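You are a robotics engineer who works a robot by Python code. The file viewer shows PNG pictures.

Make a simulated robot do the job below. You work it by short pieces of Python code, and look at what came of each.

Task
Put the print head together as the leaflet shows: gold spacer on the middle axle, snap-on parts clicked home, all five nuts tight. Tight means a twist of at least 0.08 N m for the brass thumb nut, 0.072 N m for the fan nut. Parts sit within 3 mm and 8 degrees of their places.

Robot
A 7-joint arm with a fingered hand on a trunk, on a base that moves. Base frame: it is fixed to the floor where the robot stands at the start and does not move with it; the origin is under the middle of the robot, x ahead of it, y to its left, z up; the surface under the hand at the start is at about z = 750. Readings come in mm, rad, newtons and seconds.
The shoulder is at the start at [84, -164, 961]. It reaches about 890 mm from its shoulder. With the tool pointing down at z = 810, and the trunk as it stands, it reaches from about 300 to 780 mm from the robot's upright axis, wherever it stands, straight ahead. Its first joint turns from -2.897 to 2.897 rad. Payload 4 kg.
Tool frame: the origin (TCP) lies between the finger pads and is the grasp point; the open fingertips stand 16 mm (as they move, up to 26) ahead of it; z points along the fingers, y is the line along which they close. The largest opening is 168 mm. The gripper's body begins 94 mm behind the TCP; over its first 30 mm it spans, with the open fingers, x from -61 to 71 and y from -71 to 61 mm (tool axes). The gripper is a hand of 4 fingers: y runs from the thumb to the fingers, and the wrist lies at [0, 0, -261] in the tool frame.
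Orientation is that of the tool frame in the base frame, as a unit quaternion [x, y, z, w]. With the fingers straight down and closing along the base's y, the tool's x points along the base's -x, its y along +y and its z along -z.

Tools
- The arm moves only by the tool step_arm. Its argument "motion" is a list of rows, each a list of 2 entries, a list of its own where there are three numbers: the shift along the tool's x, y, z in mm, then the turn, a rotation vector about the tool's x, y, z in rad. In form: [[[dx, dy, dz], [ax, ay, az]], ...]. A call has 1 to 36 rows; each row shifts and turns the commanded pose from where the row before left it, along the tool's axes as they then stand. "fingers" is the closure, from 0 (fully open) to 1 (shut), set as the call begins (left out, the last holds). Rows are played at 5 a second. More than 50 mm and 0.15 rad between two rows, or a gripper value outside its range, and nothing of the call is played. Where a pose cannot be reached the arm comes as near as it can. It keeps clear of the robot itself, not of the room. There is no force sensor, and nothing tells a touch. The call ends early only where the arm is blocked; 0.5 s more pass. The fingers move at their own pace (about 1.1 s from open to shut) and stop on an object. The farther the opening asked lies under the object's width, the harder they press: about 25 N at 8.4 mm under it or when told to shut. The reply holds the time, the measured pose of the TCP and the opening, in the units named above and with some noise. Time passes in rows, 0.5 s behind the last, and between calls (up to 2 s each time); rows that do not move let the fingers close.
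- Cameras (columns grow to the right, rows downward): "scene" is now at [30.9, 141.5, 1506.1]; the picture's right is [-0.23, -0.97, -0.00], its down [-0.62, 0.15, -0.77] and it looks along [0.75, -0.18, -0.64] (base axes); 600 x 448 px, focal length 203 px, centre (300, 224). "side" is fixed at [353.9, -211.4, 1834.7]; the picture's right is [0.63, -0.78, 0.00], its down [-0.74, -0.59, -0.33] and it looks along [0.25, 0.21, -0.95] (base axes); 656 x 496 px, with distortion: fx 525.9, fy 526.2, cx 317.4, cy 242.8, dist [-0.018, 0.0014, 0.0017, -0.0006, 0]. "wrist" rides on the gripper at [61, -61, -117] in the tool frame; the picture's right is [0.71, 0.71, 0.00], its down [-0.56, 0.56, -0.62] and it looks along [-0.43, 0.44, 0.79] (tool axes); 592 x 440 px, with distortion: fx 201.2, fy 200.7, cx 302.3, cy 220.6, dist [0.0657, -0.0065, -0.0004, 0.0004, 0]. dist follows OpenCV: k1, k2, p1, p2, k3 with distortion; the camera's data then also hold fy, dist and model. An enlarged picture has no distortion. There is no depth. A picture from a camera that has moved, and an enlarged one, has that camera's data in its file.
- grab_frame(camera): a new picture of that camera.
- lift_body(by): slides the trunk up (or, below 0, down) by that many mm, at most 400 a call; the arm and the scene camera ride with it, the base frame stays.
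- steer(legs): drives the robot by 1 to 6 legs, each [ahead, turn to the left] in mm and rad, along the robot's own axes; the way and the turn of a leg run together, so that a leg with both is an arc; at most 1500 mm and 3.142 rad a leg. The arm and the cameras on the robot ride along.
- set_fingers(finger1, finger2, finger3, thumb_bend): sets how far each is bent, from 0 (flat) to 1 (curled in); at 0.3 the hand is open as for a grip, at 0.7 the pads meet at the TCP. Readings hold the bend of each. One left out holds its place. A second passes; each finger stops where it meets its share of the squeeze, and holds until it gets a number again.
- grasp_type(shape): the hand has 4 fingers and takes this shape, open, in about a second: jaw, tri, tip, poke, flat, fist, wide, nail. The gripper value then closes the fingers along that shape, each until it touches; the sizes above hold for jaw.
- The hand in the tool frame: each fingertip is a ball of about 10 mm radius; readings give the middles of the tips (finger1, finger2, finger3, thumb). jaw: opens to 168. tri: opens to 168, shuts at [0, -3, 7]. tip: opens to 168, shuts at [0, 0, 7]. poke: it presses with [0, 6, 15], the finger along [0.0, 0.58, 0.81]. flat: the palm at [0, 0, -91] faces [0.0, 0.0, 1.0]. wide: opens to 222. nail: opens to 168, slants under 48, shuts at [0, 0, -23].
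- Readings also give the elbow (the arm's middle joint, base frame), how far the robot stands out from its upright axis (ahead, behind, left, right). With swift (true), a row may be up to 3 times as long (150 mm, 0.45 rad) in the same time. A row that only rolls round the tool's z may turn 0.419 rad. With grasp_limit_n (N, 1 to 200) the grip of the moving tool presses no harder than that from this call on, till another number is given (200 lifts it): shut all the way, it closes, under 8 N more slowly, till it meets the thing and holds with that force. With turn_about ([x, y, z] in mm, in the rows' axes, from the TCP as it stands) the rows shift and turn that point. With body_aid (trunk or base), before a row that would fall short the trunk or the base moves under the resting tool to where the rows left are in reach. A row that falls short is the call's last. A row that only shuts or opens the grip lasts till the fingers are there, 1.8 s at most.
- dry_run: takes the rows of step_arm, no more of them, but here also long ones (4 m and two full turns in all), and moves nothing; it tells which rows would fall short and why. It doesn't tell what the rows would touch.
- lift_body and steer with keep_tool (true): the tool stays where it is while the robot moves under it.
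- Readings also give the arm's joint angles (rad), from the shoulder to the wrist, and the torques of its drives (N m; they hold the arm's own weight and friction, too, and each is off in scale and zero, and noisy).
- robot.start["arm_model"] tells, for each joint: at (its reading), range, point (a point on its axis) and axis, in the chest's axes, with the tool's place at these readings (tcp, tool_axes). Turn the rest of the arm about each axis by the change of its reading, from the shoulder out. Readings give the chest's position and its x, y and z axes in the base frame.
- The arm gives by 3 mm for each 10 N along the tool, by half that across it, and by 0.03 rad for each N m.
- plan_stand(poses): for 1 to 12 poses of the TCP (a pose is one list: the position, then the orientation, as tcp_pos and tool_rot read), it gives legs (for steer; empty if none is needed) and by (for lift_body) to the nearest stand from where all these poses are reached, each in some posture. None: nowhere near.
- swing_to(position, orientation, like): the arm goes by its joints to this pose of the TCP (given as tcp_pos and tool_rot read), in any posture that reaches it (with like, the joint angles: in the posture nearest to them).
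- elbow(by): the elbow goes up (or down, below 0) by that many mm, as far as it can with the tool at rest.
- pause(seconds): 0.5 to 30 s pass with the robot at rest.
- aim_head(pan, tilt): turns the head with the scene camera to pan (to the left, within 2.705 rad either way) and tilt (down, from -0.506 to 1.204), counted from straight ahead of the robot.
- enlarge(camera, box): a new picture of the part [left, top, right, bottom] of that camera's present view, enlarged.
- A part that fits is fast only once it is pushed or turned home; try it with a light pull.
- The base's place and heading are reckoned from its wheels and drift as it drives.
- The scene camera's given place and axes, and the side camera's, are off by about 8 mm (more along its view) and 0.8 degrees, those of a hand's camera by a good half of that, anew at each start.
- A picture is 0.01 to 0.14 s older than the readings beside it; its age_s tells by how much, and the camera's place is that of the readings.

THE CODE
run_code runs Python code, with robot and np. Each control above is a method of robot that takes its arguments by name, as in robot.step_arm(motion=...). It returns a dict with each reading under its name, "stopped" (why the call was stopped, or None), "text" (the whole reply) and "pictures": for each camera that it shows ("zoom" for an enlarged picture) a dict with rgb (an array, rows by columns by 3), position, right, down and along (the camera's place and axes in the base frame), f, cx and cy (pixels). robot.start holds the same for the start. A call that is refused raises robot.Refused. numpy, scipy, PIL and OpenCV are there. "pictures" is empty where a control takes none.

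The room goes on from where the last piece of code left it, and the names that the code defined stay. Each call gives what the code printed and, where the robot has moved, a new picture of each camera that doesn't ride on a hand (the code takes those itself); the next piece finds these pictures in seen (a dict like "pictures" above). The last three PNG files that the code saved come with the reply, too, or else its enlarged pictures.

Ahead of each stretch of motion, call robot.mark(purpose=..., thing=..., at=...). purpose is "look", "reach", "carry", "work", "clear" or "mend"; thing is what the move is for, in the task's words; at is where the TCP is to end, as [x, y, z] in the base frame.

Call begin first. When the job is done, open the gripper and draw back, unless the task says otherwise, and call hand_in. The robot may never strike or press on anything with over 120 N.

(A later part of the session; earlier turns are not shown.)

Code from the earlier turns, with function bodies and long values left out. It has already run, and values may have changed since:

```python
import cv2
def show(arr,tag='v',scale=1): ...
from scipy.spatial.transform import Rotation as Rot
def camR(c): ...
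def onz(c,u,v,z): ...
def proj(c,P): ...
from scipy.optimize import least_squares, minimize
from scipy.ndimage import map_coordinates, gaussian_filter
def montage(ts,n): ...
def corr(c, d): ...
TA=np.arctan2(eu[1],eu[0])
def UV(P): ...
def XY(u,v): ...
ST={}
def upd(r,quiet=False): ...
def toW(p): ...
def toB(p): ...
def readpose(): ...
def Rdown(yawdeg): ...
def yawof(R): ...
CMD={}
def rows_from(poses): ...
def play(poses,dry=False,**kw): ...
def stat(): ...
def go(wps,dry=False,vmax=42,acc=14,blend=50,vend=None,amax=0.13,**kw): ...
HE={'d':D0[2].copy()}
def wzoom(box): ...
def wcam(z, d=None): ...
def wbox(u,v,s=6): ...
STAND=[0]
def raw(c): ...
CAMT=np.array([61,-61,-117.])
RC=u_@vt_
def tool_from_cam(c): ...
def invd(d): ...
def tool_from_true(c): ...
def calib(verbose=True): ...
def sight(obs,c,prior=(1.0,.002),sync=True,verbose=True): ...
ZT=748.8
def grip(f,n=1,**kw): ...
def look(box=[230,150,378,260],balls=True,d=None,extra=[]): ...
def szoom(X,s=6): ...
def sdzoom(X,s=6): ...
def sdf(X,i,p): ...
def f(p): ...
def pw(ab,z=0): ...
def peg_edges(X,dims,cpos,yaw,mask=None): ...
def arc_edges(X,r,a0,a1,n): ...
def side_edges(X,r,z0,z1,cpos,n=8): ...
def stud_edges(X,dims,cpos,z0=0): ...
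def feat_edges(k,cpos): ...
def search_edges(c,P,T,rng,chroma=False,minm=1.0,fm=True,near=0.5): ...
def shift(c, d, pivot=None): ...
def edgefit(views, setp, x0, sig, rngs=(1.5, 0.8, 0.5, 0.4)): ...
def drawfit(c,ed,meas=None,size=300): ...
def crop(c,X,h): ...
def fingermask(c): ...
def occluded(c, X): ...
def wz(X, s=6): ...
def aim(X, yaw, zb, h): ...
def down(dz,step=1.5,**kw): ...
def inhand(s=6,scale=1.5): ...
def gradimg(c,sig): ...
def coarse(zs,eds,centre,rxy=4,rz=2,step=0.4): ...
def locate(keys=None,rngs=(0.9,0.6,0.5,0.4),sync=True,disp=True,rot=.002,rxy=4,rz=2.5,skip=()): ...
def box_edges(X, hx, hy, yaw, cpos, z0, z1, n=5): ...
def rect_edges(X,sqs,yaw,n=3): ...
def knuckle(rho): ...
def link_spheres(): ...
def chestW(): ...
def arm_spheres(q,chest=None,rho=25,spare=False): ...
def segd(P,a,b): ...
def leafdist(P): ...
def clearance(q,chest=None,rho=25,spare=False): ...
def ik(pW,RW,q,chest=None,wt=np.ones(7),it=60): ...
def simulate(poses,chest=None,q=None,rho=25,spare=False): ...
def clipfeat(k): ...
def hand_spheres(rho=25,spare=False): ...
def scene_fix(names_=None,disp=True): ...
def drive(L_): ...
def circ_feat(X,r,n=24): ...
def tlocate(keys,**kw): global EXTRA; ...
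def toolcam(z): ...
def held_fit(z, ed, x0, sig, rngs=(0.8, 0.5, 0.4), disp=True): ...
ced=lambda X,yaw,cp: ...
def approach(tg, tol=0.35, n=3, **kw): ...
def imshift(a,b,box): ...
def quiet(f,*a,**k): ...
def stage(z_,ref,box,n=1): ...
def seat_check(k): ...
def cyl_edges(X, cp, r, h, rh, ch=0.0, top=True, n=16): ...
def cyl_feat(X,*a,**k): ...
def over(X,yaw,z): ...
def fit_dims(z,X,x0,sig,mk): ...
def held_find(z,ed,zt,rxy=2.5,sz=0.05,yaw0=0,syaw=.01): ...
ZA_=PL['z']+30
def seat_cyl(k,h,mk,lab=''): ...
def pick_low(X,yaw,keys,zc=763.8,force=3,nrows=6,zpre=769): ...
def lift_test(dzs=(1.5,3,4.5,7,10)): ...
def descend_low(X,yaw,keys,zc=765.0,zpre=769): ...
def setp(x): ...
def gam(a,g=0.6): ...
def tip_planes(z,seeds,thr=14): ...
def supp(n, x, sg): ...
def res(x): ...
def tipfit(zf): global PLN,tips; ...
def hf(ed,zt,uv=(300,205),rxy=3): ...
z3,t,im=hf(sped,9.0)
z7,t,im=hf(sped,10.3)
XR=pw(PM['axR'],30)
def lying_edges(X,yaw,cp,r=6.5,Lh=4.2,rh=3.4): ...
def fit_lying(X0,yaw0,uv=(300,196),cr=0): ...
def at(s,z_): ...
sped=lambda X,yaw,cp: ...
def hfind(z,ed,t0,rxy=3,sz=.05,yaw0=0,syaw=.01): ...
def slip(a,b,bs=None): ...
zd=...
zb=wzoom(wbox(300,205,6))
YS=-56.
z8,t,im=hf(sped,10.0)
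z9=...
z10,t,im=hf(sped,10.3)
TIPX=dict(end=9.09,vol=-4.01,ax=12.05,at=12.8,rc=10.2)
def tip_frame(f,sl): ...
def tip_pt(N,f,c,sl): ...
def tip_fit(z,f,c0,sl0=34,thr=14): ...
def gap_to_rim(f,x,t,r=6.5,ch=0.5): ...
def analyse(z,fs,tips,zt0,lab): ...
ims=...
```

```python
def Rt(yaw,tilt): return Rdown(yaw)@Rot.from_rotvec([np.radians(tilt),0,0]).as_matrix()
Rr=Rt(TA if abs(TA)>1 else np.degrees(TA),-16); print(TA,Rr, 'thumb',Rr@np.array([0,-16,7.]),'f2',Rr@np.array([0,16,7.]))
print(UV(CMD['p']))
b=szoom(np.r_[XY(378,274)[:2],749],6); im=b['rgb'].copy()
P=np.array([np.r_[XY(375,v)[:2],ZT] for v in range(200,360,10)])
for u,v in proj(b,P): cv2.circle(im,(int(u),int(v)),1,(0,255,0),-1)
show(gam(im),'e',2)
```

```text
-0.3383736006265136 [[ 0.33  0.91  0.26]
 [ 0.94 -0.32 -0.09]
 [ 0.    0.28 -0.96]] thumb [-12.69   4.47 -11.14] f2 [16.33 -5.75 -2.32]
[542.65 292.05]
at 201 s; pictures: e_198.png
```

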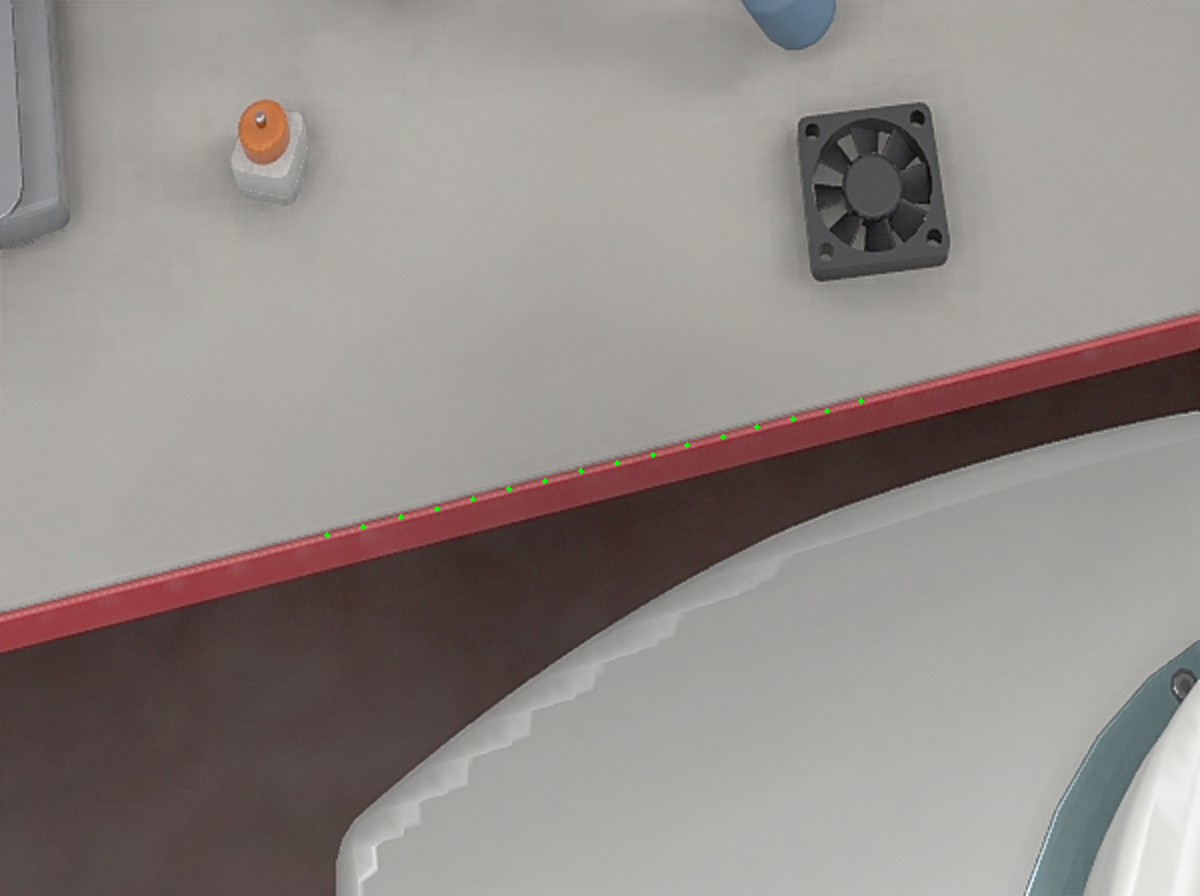

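```python
YE=np.degrees(TA)
w=robot.grab_frame(camera='wrist')['pictures']['wrist']; cw=wcam(w)
ims=[]
for v in (274,380):
    X=np.r_[XY(375,v)[:2],ZT]; uv=proj(cw,X); print(uv)
    ims.append(gam(wzoom(wbox(*uv,6))['rgb']))
show(np.hstack([cv2.resize(gam(w['rgb']),(592,444))]+ims),'e')
ps=[(np.r_[XY(520,274)[:2],768],Rt(YE,0)),(np.r_[XY(450,274)[:2],768],Rt(YE,0)),(np.r_[XY(380,274)[:2],768],Rt(YE,0)),(np.r_[XY(377,274)[:2],764],Rt(YE,-16)),(np.r_[XY(377,274)[:2],800],Rt(YE,-16)),(np.r_[XY(480,400)[:2],850],Rt(YE,-16)),(np.r_[XR[:2],825],Rt(YE,-16))]
print(robot.dry_run(motion=rows_from(ps))['text'])
for i in range(1,len(ps)+1): q=simulate(ps[:i],spare=True)
```

```text
[ 75.41 185.99]
[-71.46 -46.18]
would fall short: row 3, 4, 5, 6 (row 3: the arm would meet the robot's body; short by 18.0 mm and 0.0 rad; another posture of the arm reaches the last pose; with body_aid the robot looks for a place from which the rows are in reach)
fingertips at the last pose, as now bent (base frame): [[738.0, 370.0, 829.0], [712.0, 260.0, 824.0], [662.0, 157.0, 830.0], [694.0, 266.0, 818.0]]
sim: end q [ 0.66 -1.53  0.62  2.23  0.    0.3   0.88] err 0.0 min clearance (arm-leaf, arm-wall, hand-leaf, hand-wall) [120. 377.  24. 371.] at end [120. 377.  24. 371.]
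sim: end q [ 0.65 -1.72  0.55  2.4   0.    0.19  1.09] err 0.0 min clearance (arm-leaf, arm-wall, hand-leaf, hand-wall) [120. 377.  24. 371.] at end [176. 441.  85. 441.]
sim: end q [ 0.61 -1.96  0.51  2.52  0.    0.11  1.37] err 0.0 min clearance (arm-leaf, arm-wall, hand-leaf, hand-wall) [120. 377.  24. 371.] at end [234. 506. 150. 511.]
sim: end q [ 0.55 -2.36  0.58  2.54  0.27  0.09  1.81] err 0.0 min clearance (arm-leaf, arm-wall, hand-leaf, hand-wall) [120. 377.  24. 371.] at end [293. 575. 167. 526.]
sim: end q [ 0.56 -2.36  0.41  2.57  0.28  0.22  1.76] err 2.9 min clearance (arm-leaf, arm-wall, hand-leaf, hand-wall) [120. 377.  24. 371.] at end [310. 574. 181. 525.]
sim: end q [ 0.37 -1.82  0.42  2.17  0.32  0.5   1.31] err 2.9 min clearance (arm-leaf, arm-wall, hand-leaf, hand-wall) [120. 377.  24. 371.] at end [265. 473. 147. 423.]
sim: end q [ 0.22 -1.47  0.69  1.79  0.31  0.55  1.08] err 2.9 min clearance (arm-leaf, arm-wall, hand-leaf, hand-wall) [120. 377.  24. 327.] at end [217. 381.  72. 327.]
at 201 s; pictures: scene, side, e_199.png
```

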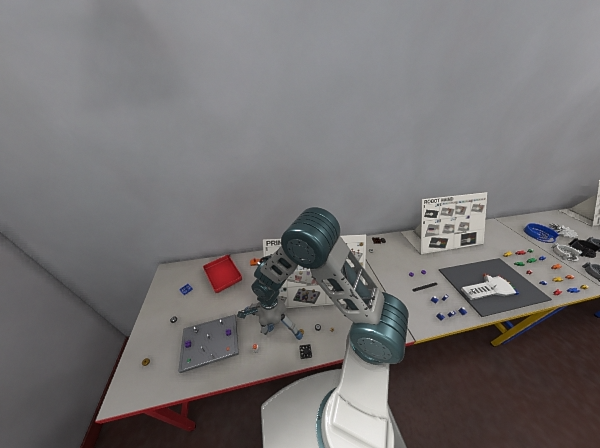

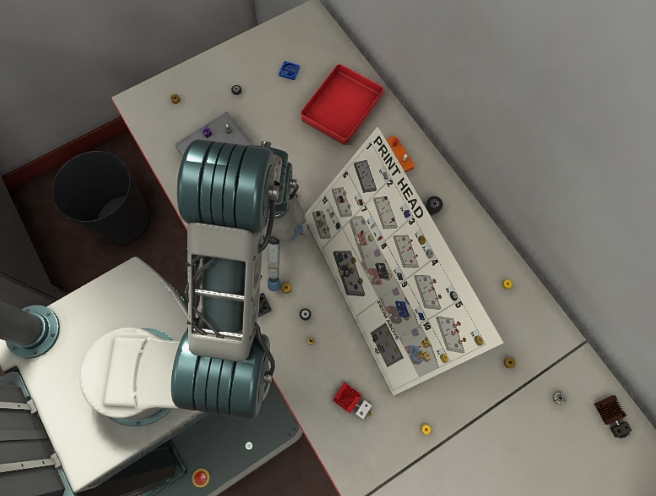

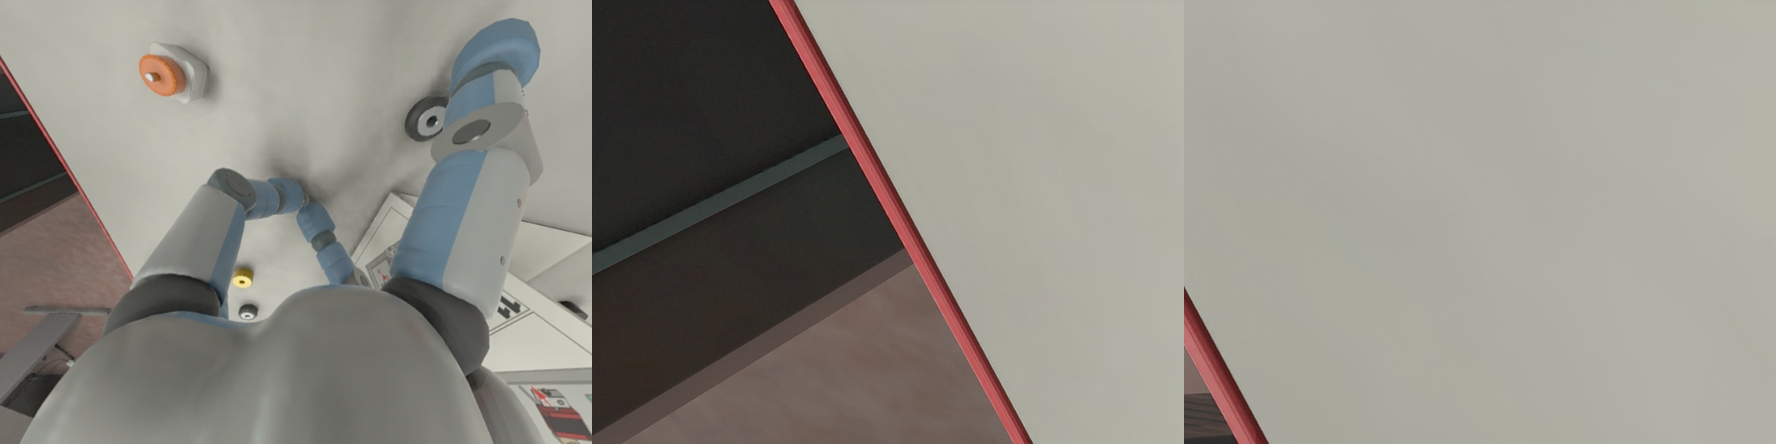

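```python
robot.mark(purpose='mend',thing='second grey spacer',at=list(toB(np.r_[CMD['p'][:2],786])))
go([(np.r_[CMD['p'][:2],780],YS+6),(np.r_[CMD['p'][:2],786],YE)],vmax=30,acc=12,fingers=0.86,grasp_limit_n=25)
def drive_keep(L_):
    r=upd(robot.steer(legs=[[L_,0]],keep_tool=True)); STAND[0]+=1
    p,R=readpose(); print('tool moved',p-CMD['p'],yawof(R)-yawof(CMD['R'])); CMD['p']=p; CMD['R']=Rdown(yawof(R))
    print('base',ST['robot x, y, heading'],UV(toW(np.r_[ST['robot x, y, heading'][:2],0]))); stat(); return r
r=drive_keep(-120)
ps=[(np.r_[XY(520,274)[:2],768],Rt(YE,0)),(np.r_[XY(450,274)[:2],768],Rt(YE,0)),(np.r_[XY(380,274)[:2],768],Rt(YE,0)),(np.r_[XY(377,274)[:2],764],Rt(YE,-13)),(np.r_[XY(377,274)[:2],800],Rt(YE,-13)),(np.r_[XY(480,400)[:2],850],Rt(YE,-13)),(np.r_[XR[:2],825],Rt(YE,-13))]
print(robot.dry_run(motion=rows_from(ps))['text'])
z=wzoom(wbox(300,196,6)); t,_,im=hfind(z,sped,(0,0,28.5),rxy=5); show(np.hstack([gam(z['rgb']),gam(im[:444])]),'h')
```

```text
t 202.6 read-cmd [ 0.11 -0.26 -0.24] [ 0.16 -0.36  0.08] cmd [608.82  95.35 786.  ] -19.4 w 23.4 tips [0.0, 21.2, 7.1] [-0.2, -21.5, 5.9] 
 q [0.649, -1.504, 0.599, 2.138, 0.002, 0.398, 0.866] tau [-0.71, -0.09, -11.48, -3.25, -0.02, 0.08, 0.05] chest z 1099.9
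tool moved [ 1.41 -2.26  0.16] -0.32932595426420264
base [64.3, 131.7, -0.329] [ 18.57 142.26]
t 205.6 read-cmd [0. 0. 0.] [-0.   -0.33  0.  ] cmd [610.24  93.09 786.16] -19.7 w 23.4 tips [0.0, 21.2, 7.1] [-0.2, -21.5, 5.9] 
 q [0.555, -1.176, 0.766, 1.782, 0.0, 0.586, 0.634] tau [-0.55, 0.07, -13.45, -4.08, 0.05, 0.02, 0.03] chest z 1100.6
every row is in reach
fingertips at the last pose, as now bent (base frame): [[740.0, 382.0, 838.0], [722.0, 256.0, 824.0], [658.0, 148.0, 837.0], [684.0, 270.0, 815.0]]
held (tool frame) [ 2.14 -3.72 28.51] yaw 0.0 n 39 rms 0.86
at 206 s; pictures: scene, side, h_200.png
```

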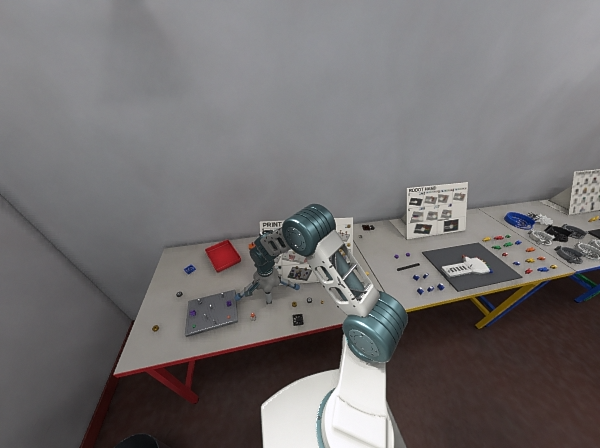

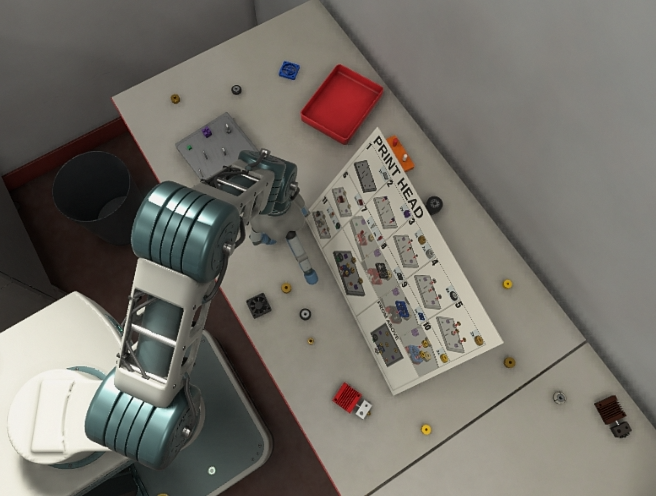

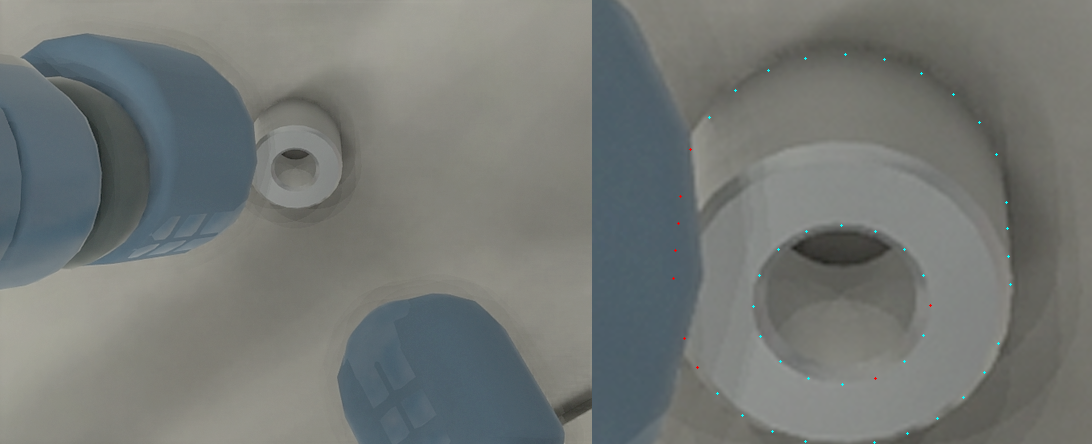

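```python
s2=CMD['p']+CMD['R']@t
upd(robot.set_fingers(finger1=0.655,finger2=0.655,finger3=0.655,thumb_bend=0.655))
tg=over(s2,YE,769.3); p0=CMD['p'].copy()
play([(np.r_[tg[0][:2],786],Rdown(YE))]*7); print(ST['time_s'],ST['fingertips'],ST['bend'])
assert min(ST['bend'])>0.6
play([(np.r_[tg[0][:2],z_],Rdown(YE)) for z_ in (783,777,772,769.3)]); stat(); print(ST['fingertips'],readpose()[0])
z,t,im=hf(sped,12); show(np.hstack([gam(z['rgb']),gam(im[:444])]),'h')
```

```text
208.5 [[22.7, -0.1, 8.2], [-0.4, 19.8, 6.6], [-21.5, -0.6, 8.4], [0.4, -19.9, 6.5]] [0.63, 0.65, 0.64, 0.65]
t 209.7 read-cmd [-0.46  0.77 -1.64] [ 0.   -0.33  0.08] cmd [607.8   96.13 769.3 ] -19.4 w 13.9 tips [-0.4, 19.8, 6.6] [0.4, -19.9, 6.5] 
 q [0.546, -1.175, 0.81, 1.78, 0.0, 0.545, 0.634] tau [-0.25, -0.16, -13.97, -3.82, 0.03, -0.03, 0.03] chest z 1100.6
[[21.4, 0.1, 6.8], [-0.4, 19.8, 6.6], [-20.4, 0.7, 6.9], [0.4, -19.9, 6.5]] [607.33  96.9  767.66]
held (tool frame) [-0.86  0.   11.99] yaw 0.0 n 45 rms 0.68
at 210 s; pictures: scene, side, h_201.png
```

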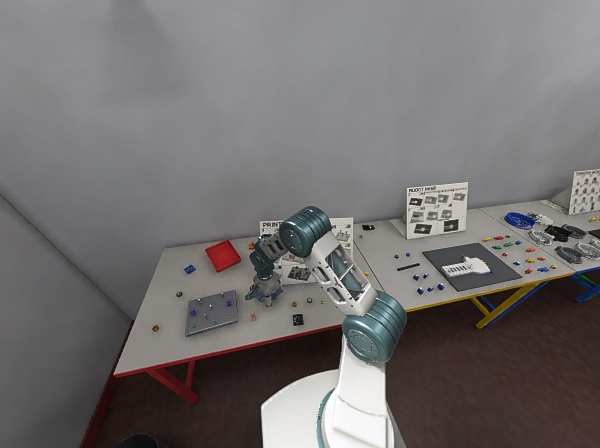

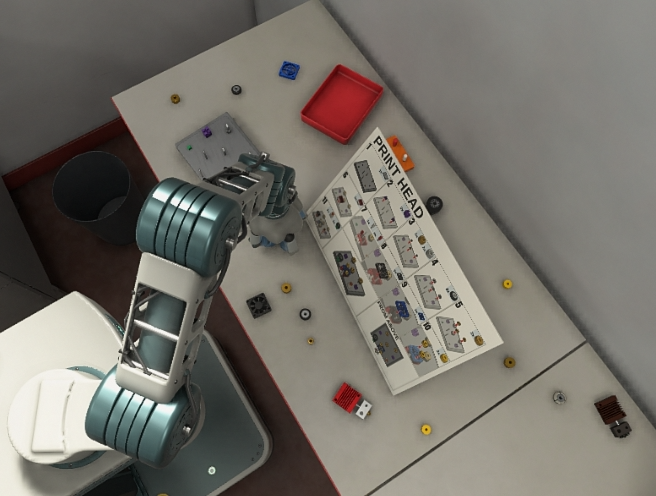

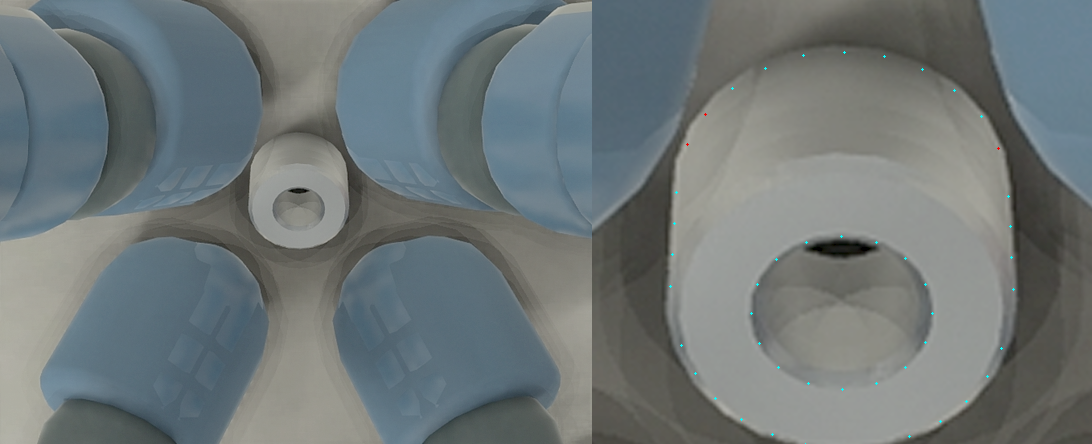

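```python
robot.mark(purpose='carry',thing='second grey spacer',at=list(toB(np.r_[XY(380,284)[:2],769])))
upd(robot.set_fingers(finger1=0.678,finger2=0.678,finger3=0.678,thumb_bend=0.678)); print(ST['fingertips'])
go([(np.r_[XY(470,276)[:2],769.6],YE),(np.r_[XY(402,280)[:2],769.4],YE)],vmax=18,acc=5,blend=40,vend=4); print(ST['fingertips'],readpose()[0],UV(readpose()[0]))
z,t,im=hf(sped,12); w=wzoom(wbox(280,200,2.5)); show(np.hstack([gam(w['rgb'])[:440],gam(z['rgb'])[:440],gam(im[:440])]),'h')
```

```text
[[15.3, 0.2, 7.0], [-0.2, 15.6, 7.0], [-15.4, 0.0, 7.1], [-0.5, -15.3, 6.1]]
t 213.2 read-cmd [-0.66  1.15 -3.03] [ 0.07 -0.42  0.24] cmd [472.15 130.68 769.4 ] -19.4 w 8.3 tips [-0.2, 15.6, 7.0] [-0.5, -15.3, 6.1] 
 q [0.607, -1.501, 0.613, 2.246, 0.003, 0.274, 0.899] tau [-0.5, 0.14, -10.31, -2.55, -0.15, 0.08, -0.01] chest z 1100.6
[[17.8, 0.0, 6.8], [-0.2, 15.6, 7.0], [-15.4, 0.0, 7.1], [-0.5, -15.3, 6.1]] [471.49 131.83 766.37] [400.99 280.87]
held (tool frame) [-1.53  0.96 12.  ] yaw 0.0 n 21 rms 0.71
at 213 s; pictures: scene, side, h_202.png
```

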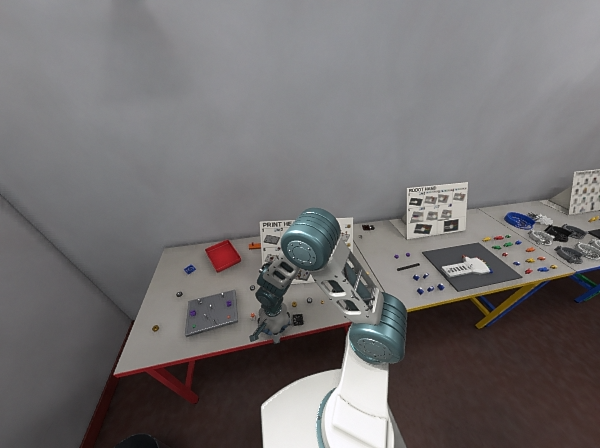

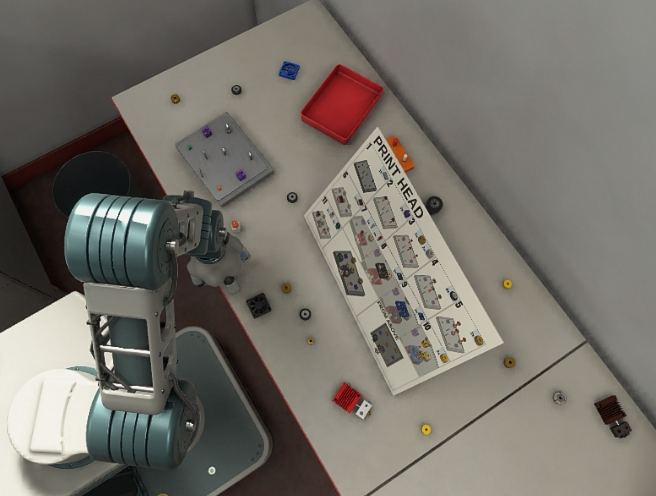

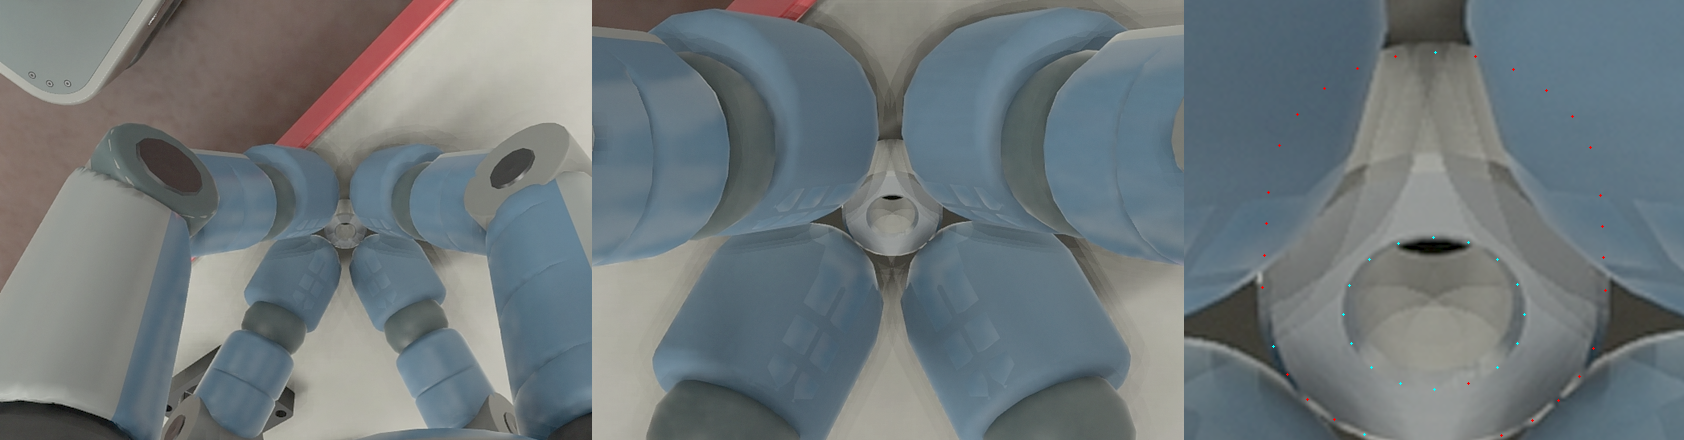

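```python
ze=wzoom(wbox(310,145,5)); tc=toolcam(ze); im=ze['rgb'].astype(float); red=(im[...,0]-im[...,1])
show(gam(ze['rgb']),'e',2)
def edge_tool(ze,zfloor=19.3,rows=range(10,200,10)):
    tc=toolcam(ze); im=ze['rgb'].astype(float); red=(im[...,0]-im[...,1])/(im[...,0]+10); out=[]
    for v in rows:
        j=np.nonzero(red[v]>0.36)[0]
        if len(j)<5 or j.max()>=im.shape[1]-2: continue
        out.append([Rdown(0).T@onz(tc,u,v+.5,-zfloor) for u in (j.max()+1,j.min())])
    return np.array(out)
E=edge_tool(ze); print(E[:,:,:2].reshape(len(E),4).round(2))
```

```text
[[ 69.69 -24.23  62.26 -31.66]
 [ 68.18 -24.23  60.72 -31.7 ]
 [ 66.66 -24.23  59.15 -31.74]
 [ 65.12 -24.23  57.66 -31.68]
 [ 63.56 -24.22  56.06 -31.72]
 [ 61.99 -24.22  54.54 -31.67]
 [ 60.39 -24.22  52.91 -31.71]
 [ 58.79 -24.21  51.26 -31.74]
 [ 57.16 -24.21  49.69 -31.69]
 [ 55.52 -24.21  48.   -31.73]
 [ 53.86 -24.2   46.3  -31.77]
 [ 52.09 -24.29  44.67 -31.71]
 [ 50.39 -24.29  42.93 -31.75]
 [ 48.67 -24.29  41.27 -31.7 ]
 [ 46.93 -24.28  39.49 -31.74]
 [ 45.18 -24.28  37.69 -31.78]
 [ 43.4  -24.28  35.97 -31.72]
 [ 41.6  -24.28  34.13 -31.76]
 [ 39.79 -24.27  32.36 -31.71]]
at 213 s; pictures: e_203.png
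```

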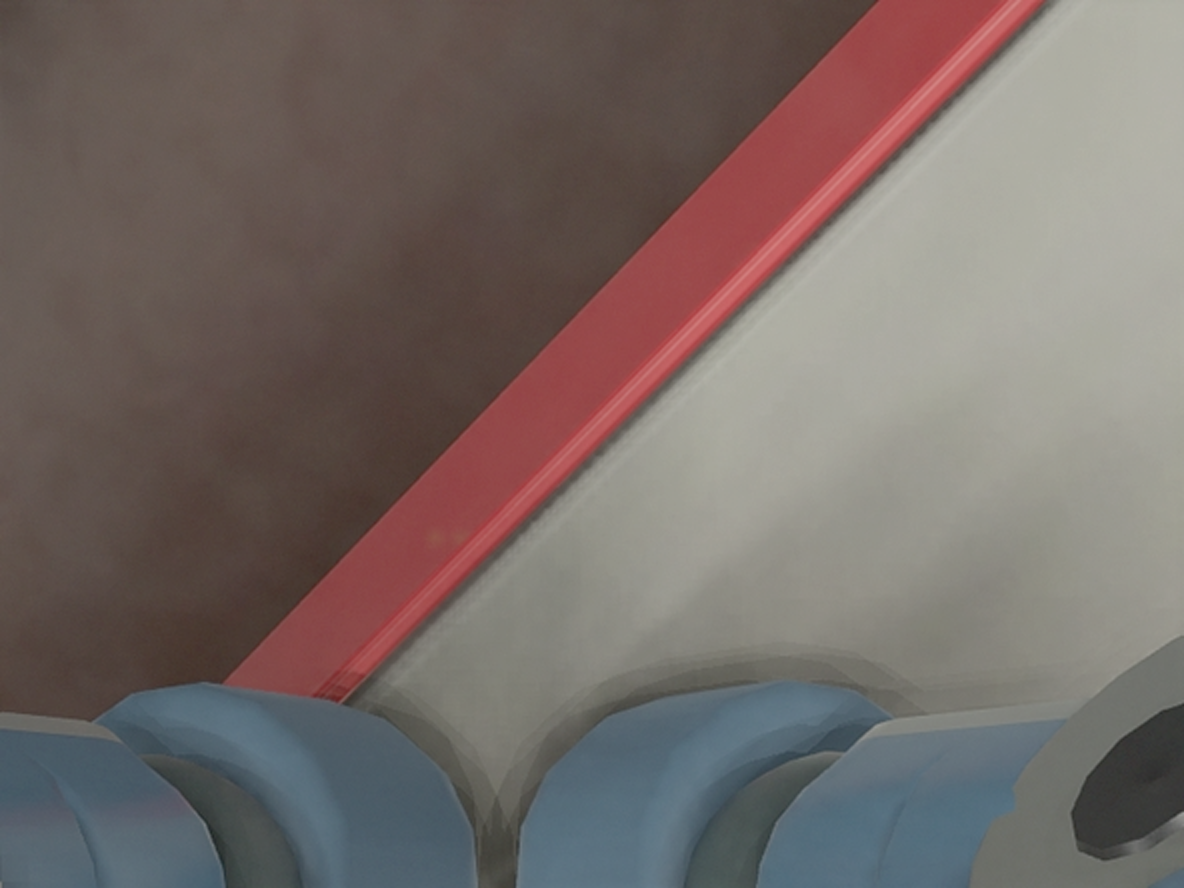

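```python
ay=Rdown(YE)[:,1]; p0=CMD['p'].copy()
play([(p0-ay*d+[0,0,dz],CMD['R']) for d,dz in ((3,.5),(8,.8),(13,.8),(17,.8),(19.3,.8),(20.2,.8))]); stat(); print(ST['fingertips'],UV(readpose()[0]))
z,t,im=hf(sped,10.5); ze=wzoom(wbox(335,160,5)); E=edge_tool(ze); print(E[::4,0,:2].round(2)); show(np.hstack([gam(ze['rgb'])[:440],gam(z['rgb'])[:440],gam(im[:440])]),'h')
```

```text
t 214.9 read-cmd [-0.41 -1.18 -1.13] [ 0.07 -0.42  0.24] cmd [453.1  137.38 770.2 ] -19.4 w 7.6 tips [-0.2, 15.6, 7.0] [-0.5, -15.3, 6.1] 
 q [0.625, -1.571, 0.583, 2.288, 0.003, 0.262, 0.951] tau [0.22, -0.26, -10.59, -2.15, -0.09, -0.02, -0.01] chest z 1097.9
[[15.9, -0.1, 6.6], [-0.2, 15.6, 7.0], [-15.4, 0.0, 7.1], [-0.5, -15.3, 6.1]] [381.8  278.75]
held (tool frame) [ 0.87 -1.06 10.5 ] yaw 0.0 n 17 rms 1.28
[[76.58 -5.72]
 [69.99 -5.67]
 [63.02 -5.71]
 [55.82 -5.65]
 [48.18 -5.69]]
at 215 s; pictures: scene, side, h_204.png
```

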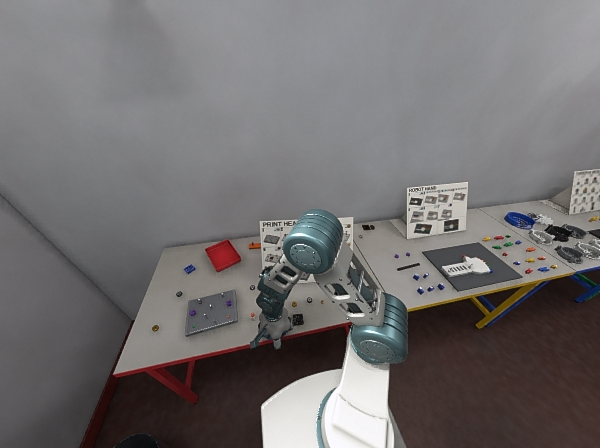

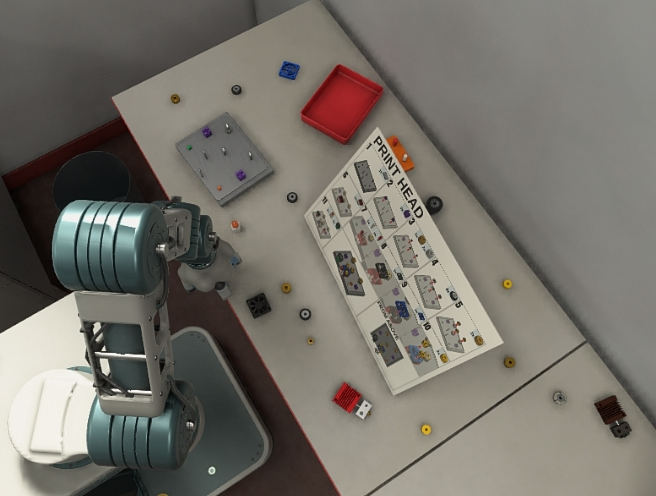

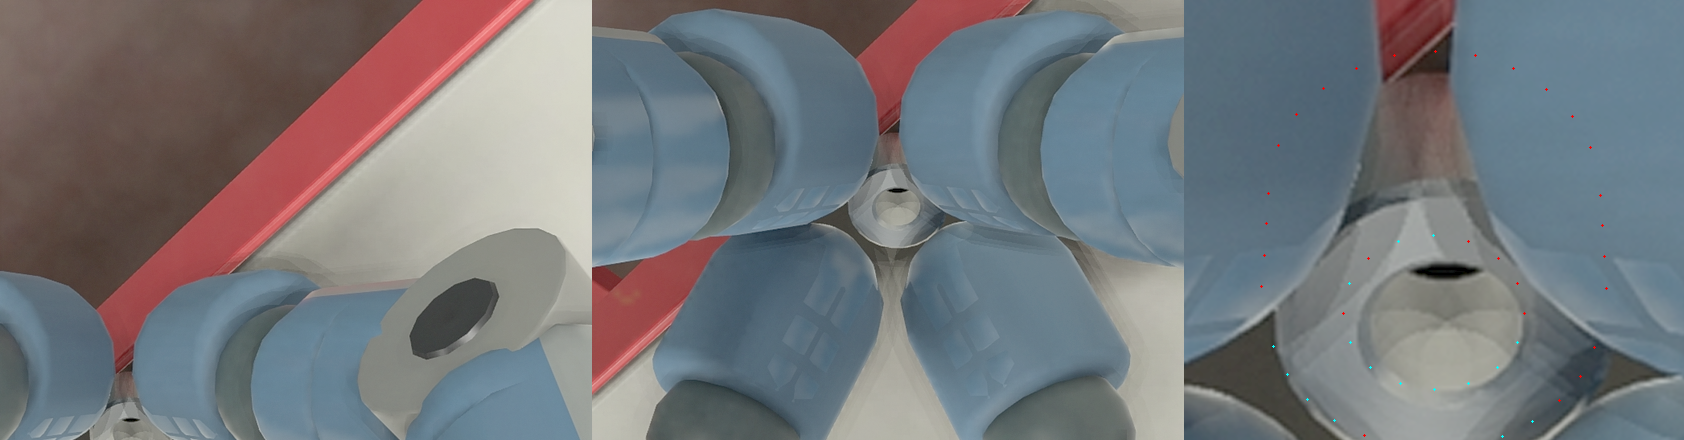

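```python
p0=CMD['p']-ay*1.4
play([(p0,CMD['R']),(p0+ay*.3+[0,0,2],CMD['R']),(p0+ay*.6+[0,0,7],CMD['R']),(p0+ay*.6+[0,0,14],CMD['R'])]); stat()
s2=np.r_[(p0+ay*0.6)[:2],756.5]
robot.mark(purpose='reach',thing='second grey spacer',at=list(toB(np.r_[s2[:2],762])))
TL=-13.; pe=np.r_[(s2-ay*1.75)[:2],780]; p1=CMD['p'].copy()
play([(p1+(pe-p1)*k/5,Rt(YE,TL*k/5)) for k in range(1,6)],fingers=0.85); stat(); print(ST['fingertips'])
def rel_cam(z):   # wrist picture with the camera placed by the commanded orientation, TCP at the origin
    c=dict(z); R=CMD['R']; c['position']=R@CAMT; c['right'],c['down'],c['along']=(R@RC).T
    return corr({k:v for k,v in c.items() if k[0]!='_'},HE['d'])
def rel_find(z,ed,X0,rxy=3,yaw0=0,syaw=.01,sz=.05,cam=None):
    c=cam or rel_cam(z); X0=np.array(X0,float); c0=coarse([c],[lambda cp:ed(X0,yaw0,cp)],np.zeros(3),rxy,0,0.25) if rxy else 0; st_={}
    def setp(x): st_['x']=x
    e=lambda cp: ed(st_['x'][:3],st_['x'][3],cp)
    x,s,meas=edgefit([((lambda x:c),e,False)],setp,np.r_[X0-c0,yaw0],np.array([1,1,sz,syaw]),rngs=(.5,.4,.3))
    print('rel',x.round(2),'along tool',(Rdown(yawof(CMD['R'])).T@x[:3]).round(2),'n',meas[0][2].sum(),'rms',np.sqrt(np.mean(s.fun[4:]**2)).round(2)); return x,drawfit(c,e,meas[0],444)
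zh=readpose()[0][2]; X0=np.r_[ay[:2]*1.75,756.3-zh]
z=wzoom(wbox(*proj(wcam(robot.grab_frame(camera='wrist')['pictures']['wrist']),readpose()[0]+X0),6)); x,im=rel_find(z,sped,X0,rxy=5); show(np.hstack([gam(z['rgb']),gam(im)]),'h',1.4)
```

```text
t 216.1 read-cmd [-1.56 -1.46 -2.93] [ 0.16 -0.36  0.08] cmd [452.34 137.65 784.2 ] -19.4 w 7.6 tips [-0.2, 15.6, 7.0] [-0.5, -15.3, 6.1] 
 q [0.627, -1.574, 0.534, 2.306, 0.003, 0.295, 0.953] tau [0.07, -0.46, -10.29, -2.26, 0.03, 0.05, 0.05] chest z 1097.9
t 217.5 read-cmd [-0.81  0.26 -1.53] [ 0.15 -0.46 -0.03] cmd [450.69 138.23 780.  ] -19.4 w 24.5 tips [0.0, 22.0, 6.1] [-0.6, -22.7, 5.3] 
 q [0.703, -1.895, 0.574, 2.356, 0.218, 0.119, 1.166] tau [-0.48, 0.36, -10.31, -1.84, 0.49, -0.06, 0.0] chest z 1102.4
[[124.2, -0.5, -12.1], [0.0, 22.0, 6.1], [-123.7, 0.7, -11.7], [-0.6, -22.7, 5.3]]
rel [  2.34  -2.17 -22.17   0.  ] along tool [-1.27  2.92 22.17] n 39 rms 0.6
at 218 s; pictures: scene, side, h_205.png
```

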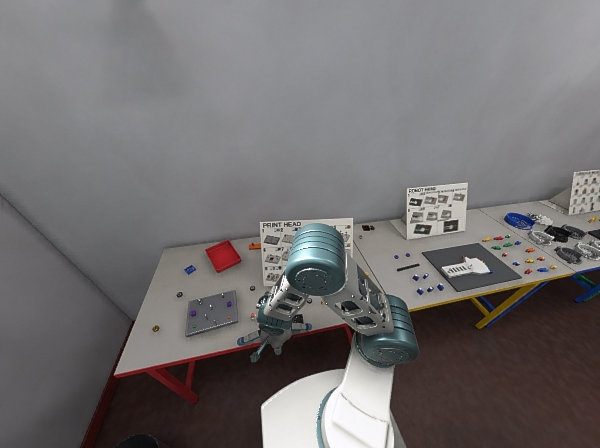

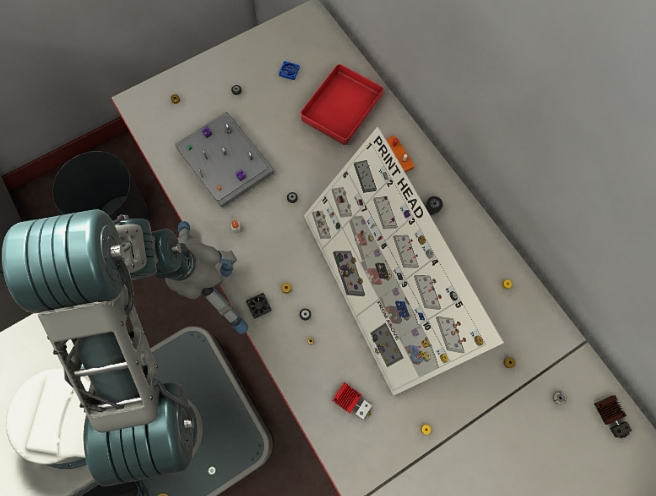

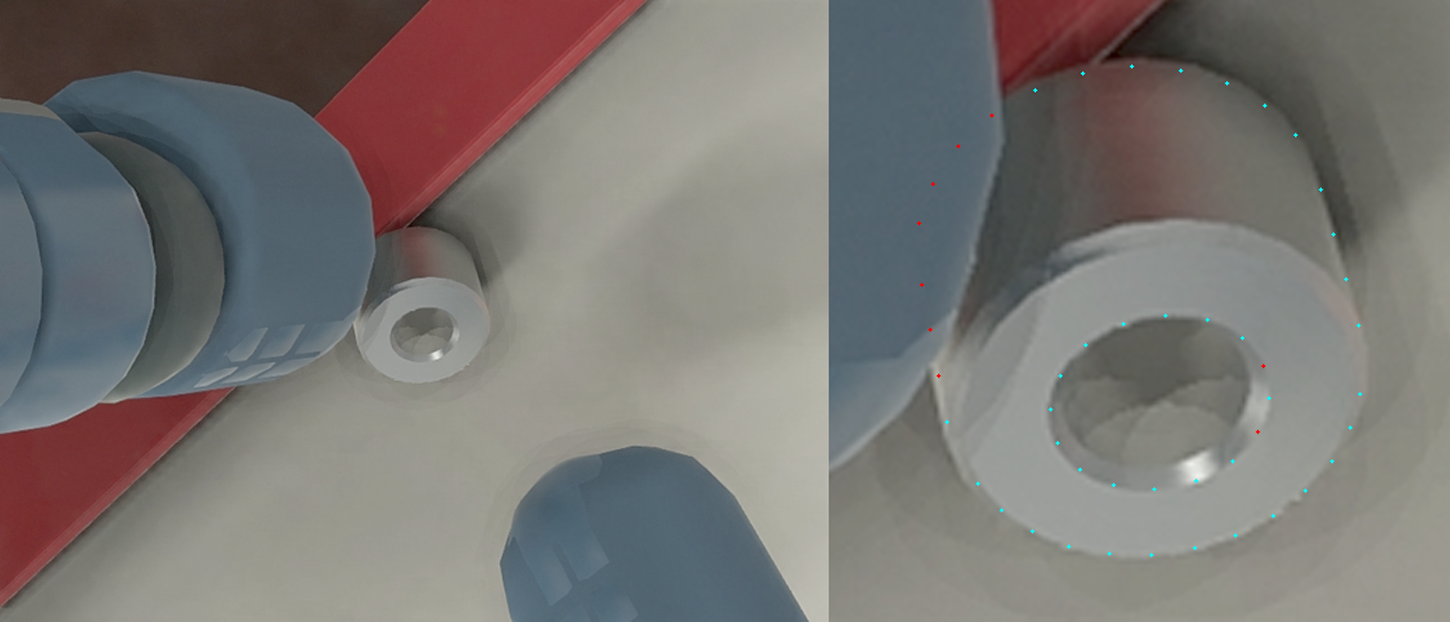

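```python
ax_=Rdown(YE)[:,0]; p=CMD['p']+ax_*(-0.9)+ay*1.45
play([(p-[0,0,d],CMD['R']) for d in (3,8,12,14.2)]); stat(); print(ST['fingertips'],readpose()[0])
z=wzoom(wbox(302,208,6)); x,im=rel_find(z,sped,np.r_[(ay*1.45-ax_*.4)[:2],756.3-readpose()[0][2]],rxy=3); show(np.hstack([gam(z['rgb']),gam(im)]),'h',1.4)
```

```text
t 218.6 read-cmd [ 0.42  1.01 -3.33] [ 0.15 -0.46 -0.03] cmd [451.76 136.9  765.8 ] -19.4 w 24.5 tips [0.0, 22.0, 6.1] [-0.6, -22.7, 5.3] 
 q [0.698, -1.887, 0.635, 2.342, 0.216, 0.073, 1.171] tau [-0.16, 0.09, -10.29, -1.99, 0.45, -0.21, 0.01] chest z 1102.3
[[124.2, -0.5, -12.1], [0.0, 22.0, 6.1], [-123.7, 0.7, -11.7], [-0.6, -22.7, 5.3]] [452.18 137.91 762.47]
rel [ 1.29 -0.06 -6.17  0.  ] along tool [0.37 1.24 6.17] n 47 rms 0.48
at 219 s; pictures: scene, side, h_206.png
```

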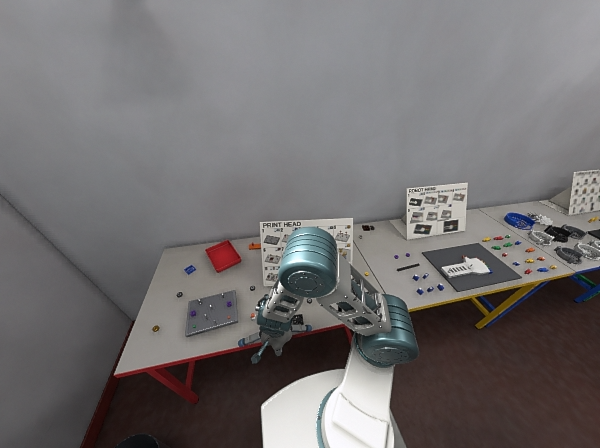

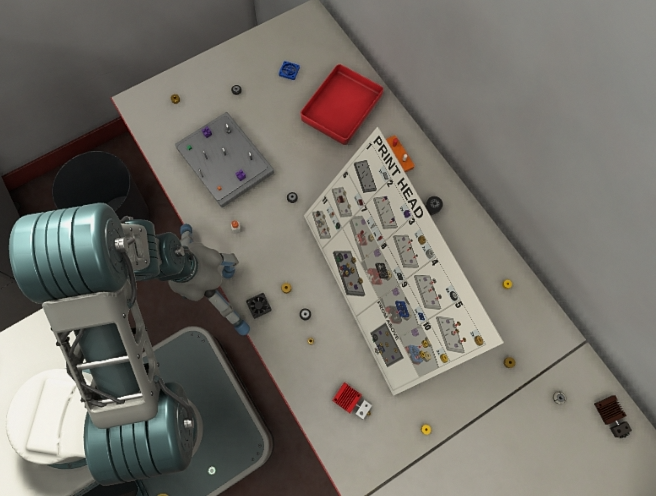

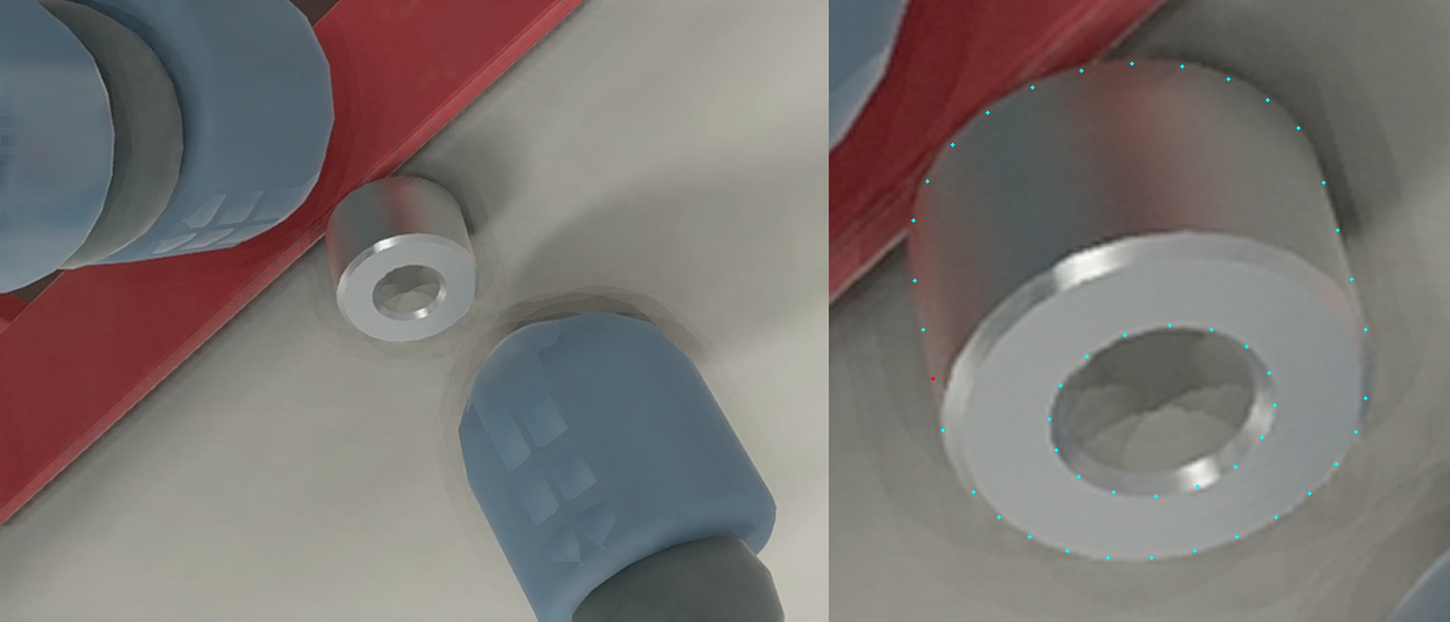

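```python
p=CMD['p']+ax_*0.3-[0,0,0.9]
play([(p,CMD['R'])]*8,fingers=1.0,grasp_limit_n=4); stat(); print(ST['fingertips'],readpose()[0])
z9=wzoom(wbox(302,208,6))
robot.mark(purpose='carry',thing='second grey spacer',at=list(toB(np.r_[XR[:2],806])))
play([(p+[0,0,d]+ay*e,CMD['R']) for d,e in ((1,0),(2.3,0),(4,0),(6,.5),(8,1))]); stat()
z10=wzoom(wbox(302,208,6)); slip(z9,z10,(290,150,335,215)); show(np.hstack([gam(z9['rgb']),gam(z10['rgb'])]),'h',1.5)
```

```text
t 221.2 read-cmd [ 0.12  0.72 -2.03] [ 0.15 -0.46 -0.03] cmd [451.86 137.18 764.9 ] -19.4 w 7.3 tips [-0.2, 13.0, 7.3] [0.0, -13.8, 7.8] 
 q [0.7, -1.887, 0.634, 2.344, 0.216, 0.073, 1.171] tau [-0.18, 0.0, -10.07, -1.79, 0.61, -0.14, 0.05] chest z 1102.3
[[108.0, -0.9, -0.2], [-0.2, 13.0, 7.3], [-108.2, 0.0, 0.1], [0.0, -13.8, 7.8]] [451.98 137.91 762.87]
t 222.5 read-cmd [-0.32  1.65 -1.63] [ 0.15 -0.46 -0.03] cmd [452.8  136.85 772.9 ] -19.4 w 7.2 tips [-0.2, 13.0, 7.3] [0.0, -13.8, 7.8] 
 q [0.698, -1.883, 0.604, 2.347, 0.216, 0.098, 1.164] tau [-0.61, 0.25, -10.12, -2.25, 0.59, -0.05, 0.04] chest z 1102.3
part (array([ 0.37, -1.27], dtype=float32), 0.958012580871582) thumb [ 0.1  -0.14] f2 [-5.06  7.27] tips [[108.0, -0.9, -0.2], [-0.2, 13.0, 7.3], [-108.2, 0.0, 0.1], [0.0, -13.8, 7.8]] w 7.2
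at 223 s; pictures: scene, side, h_207.png
```

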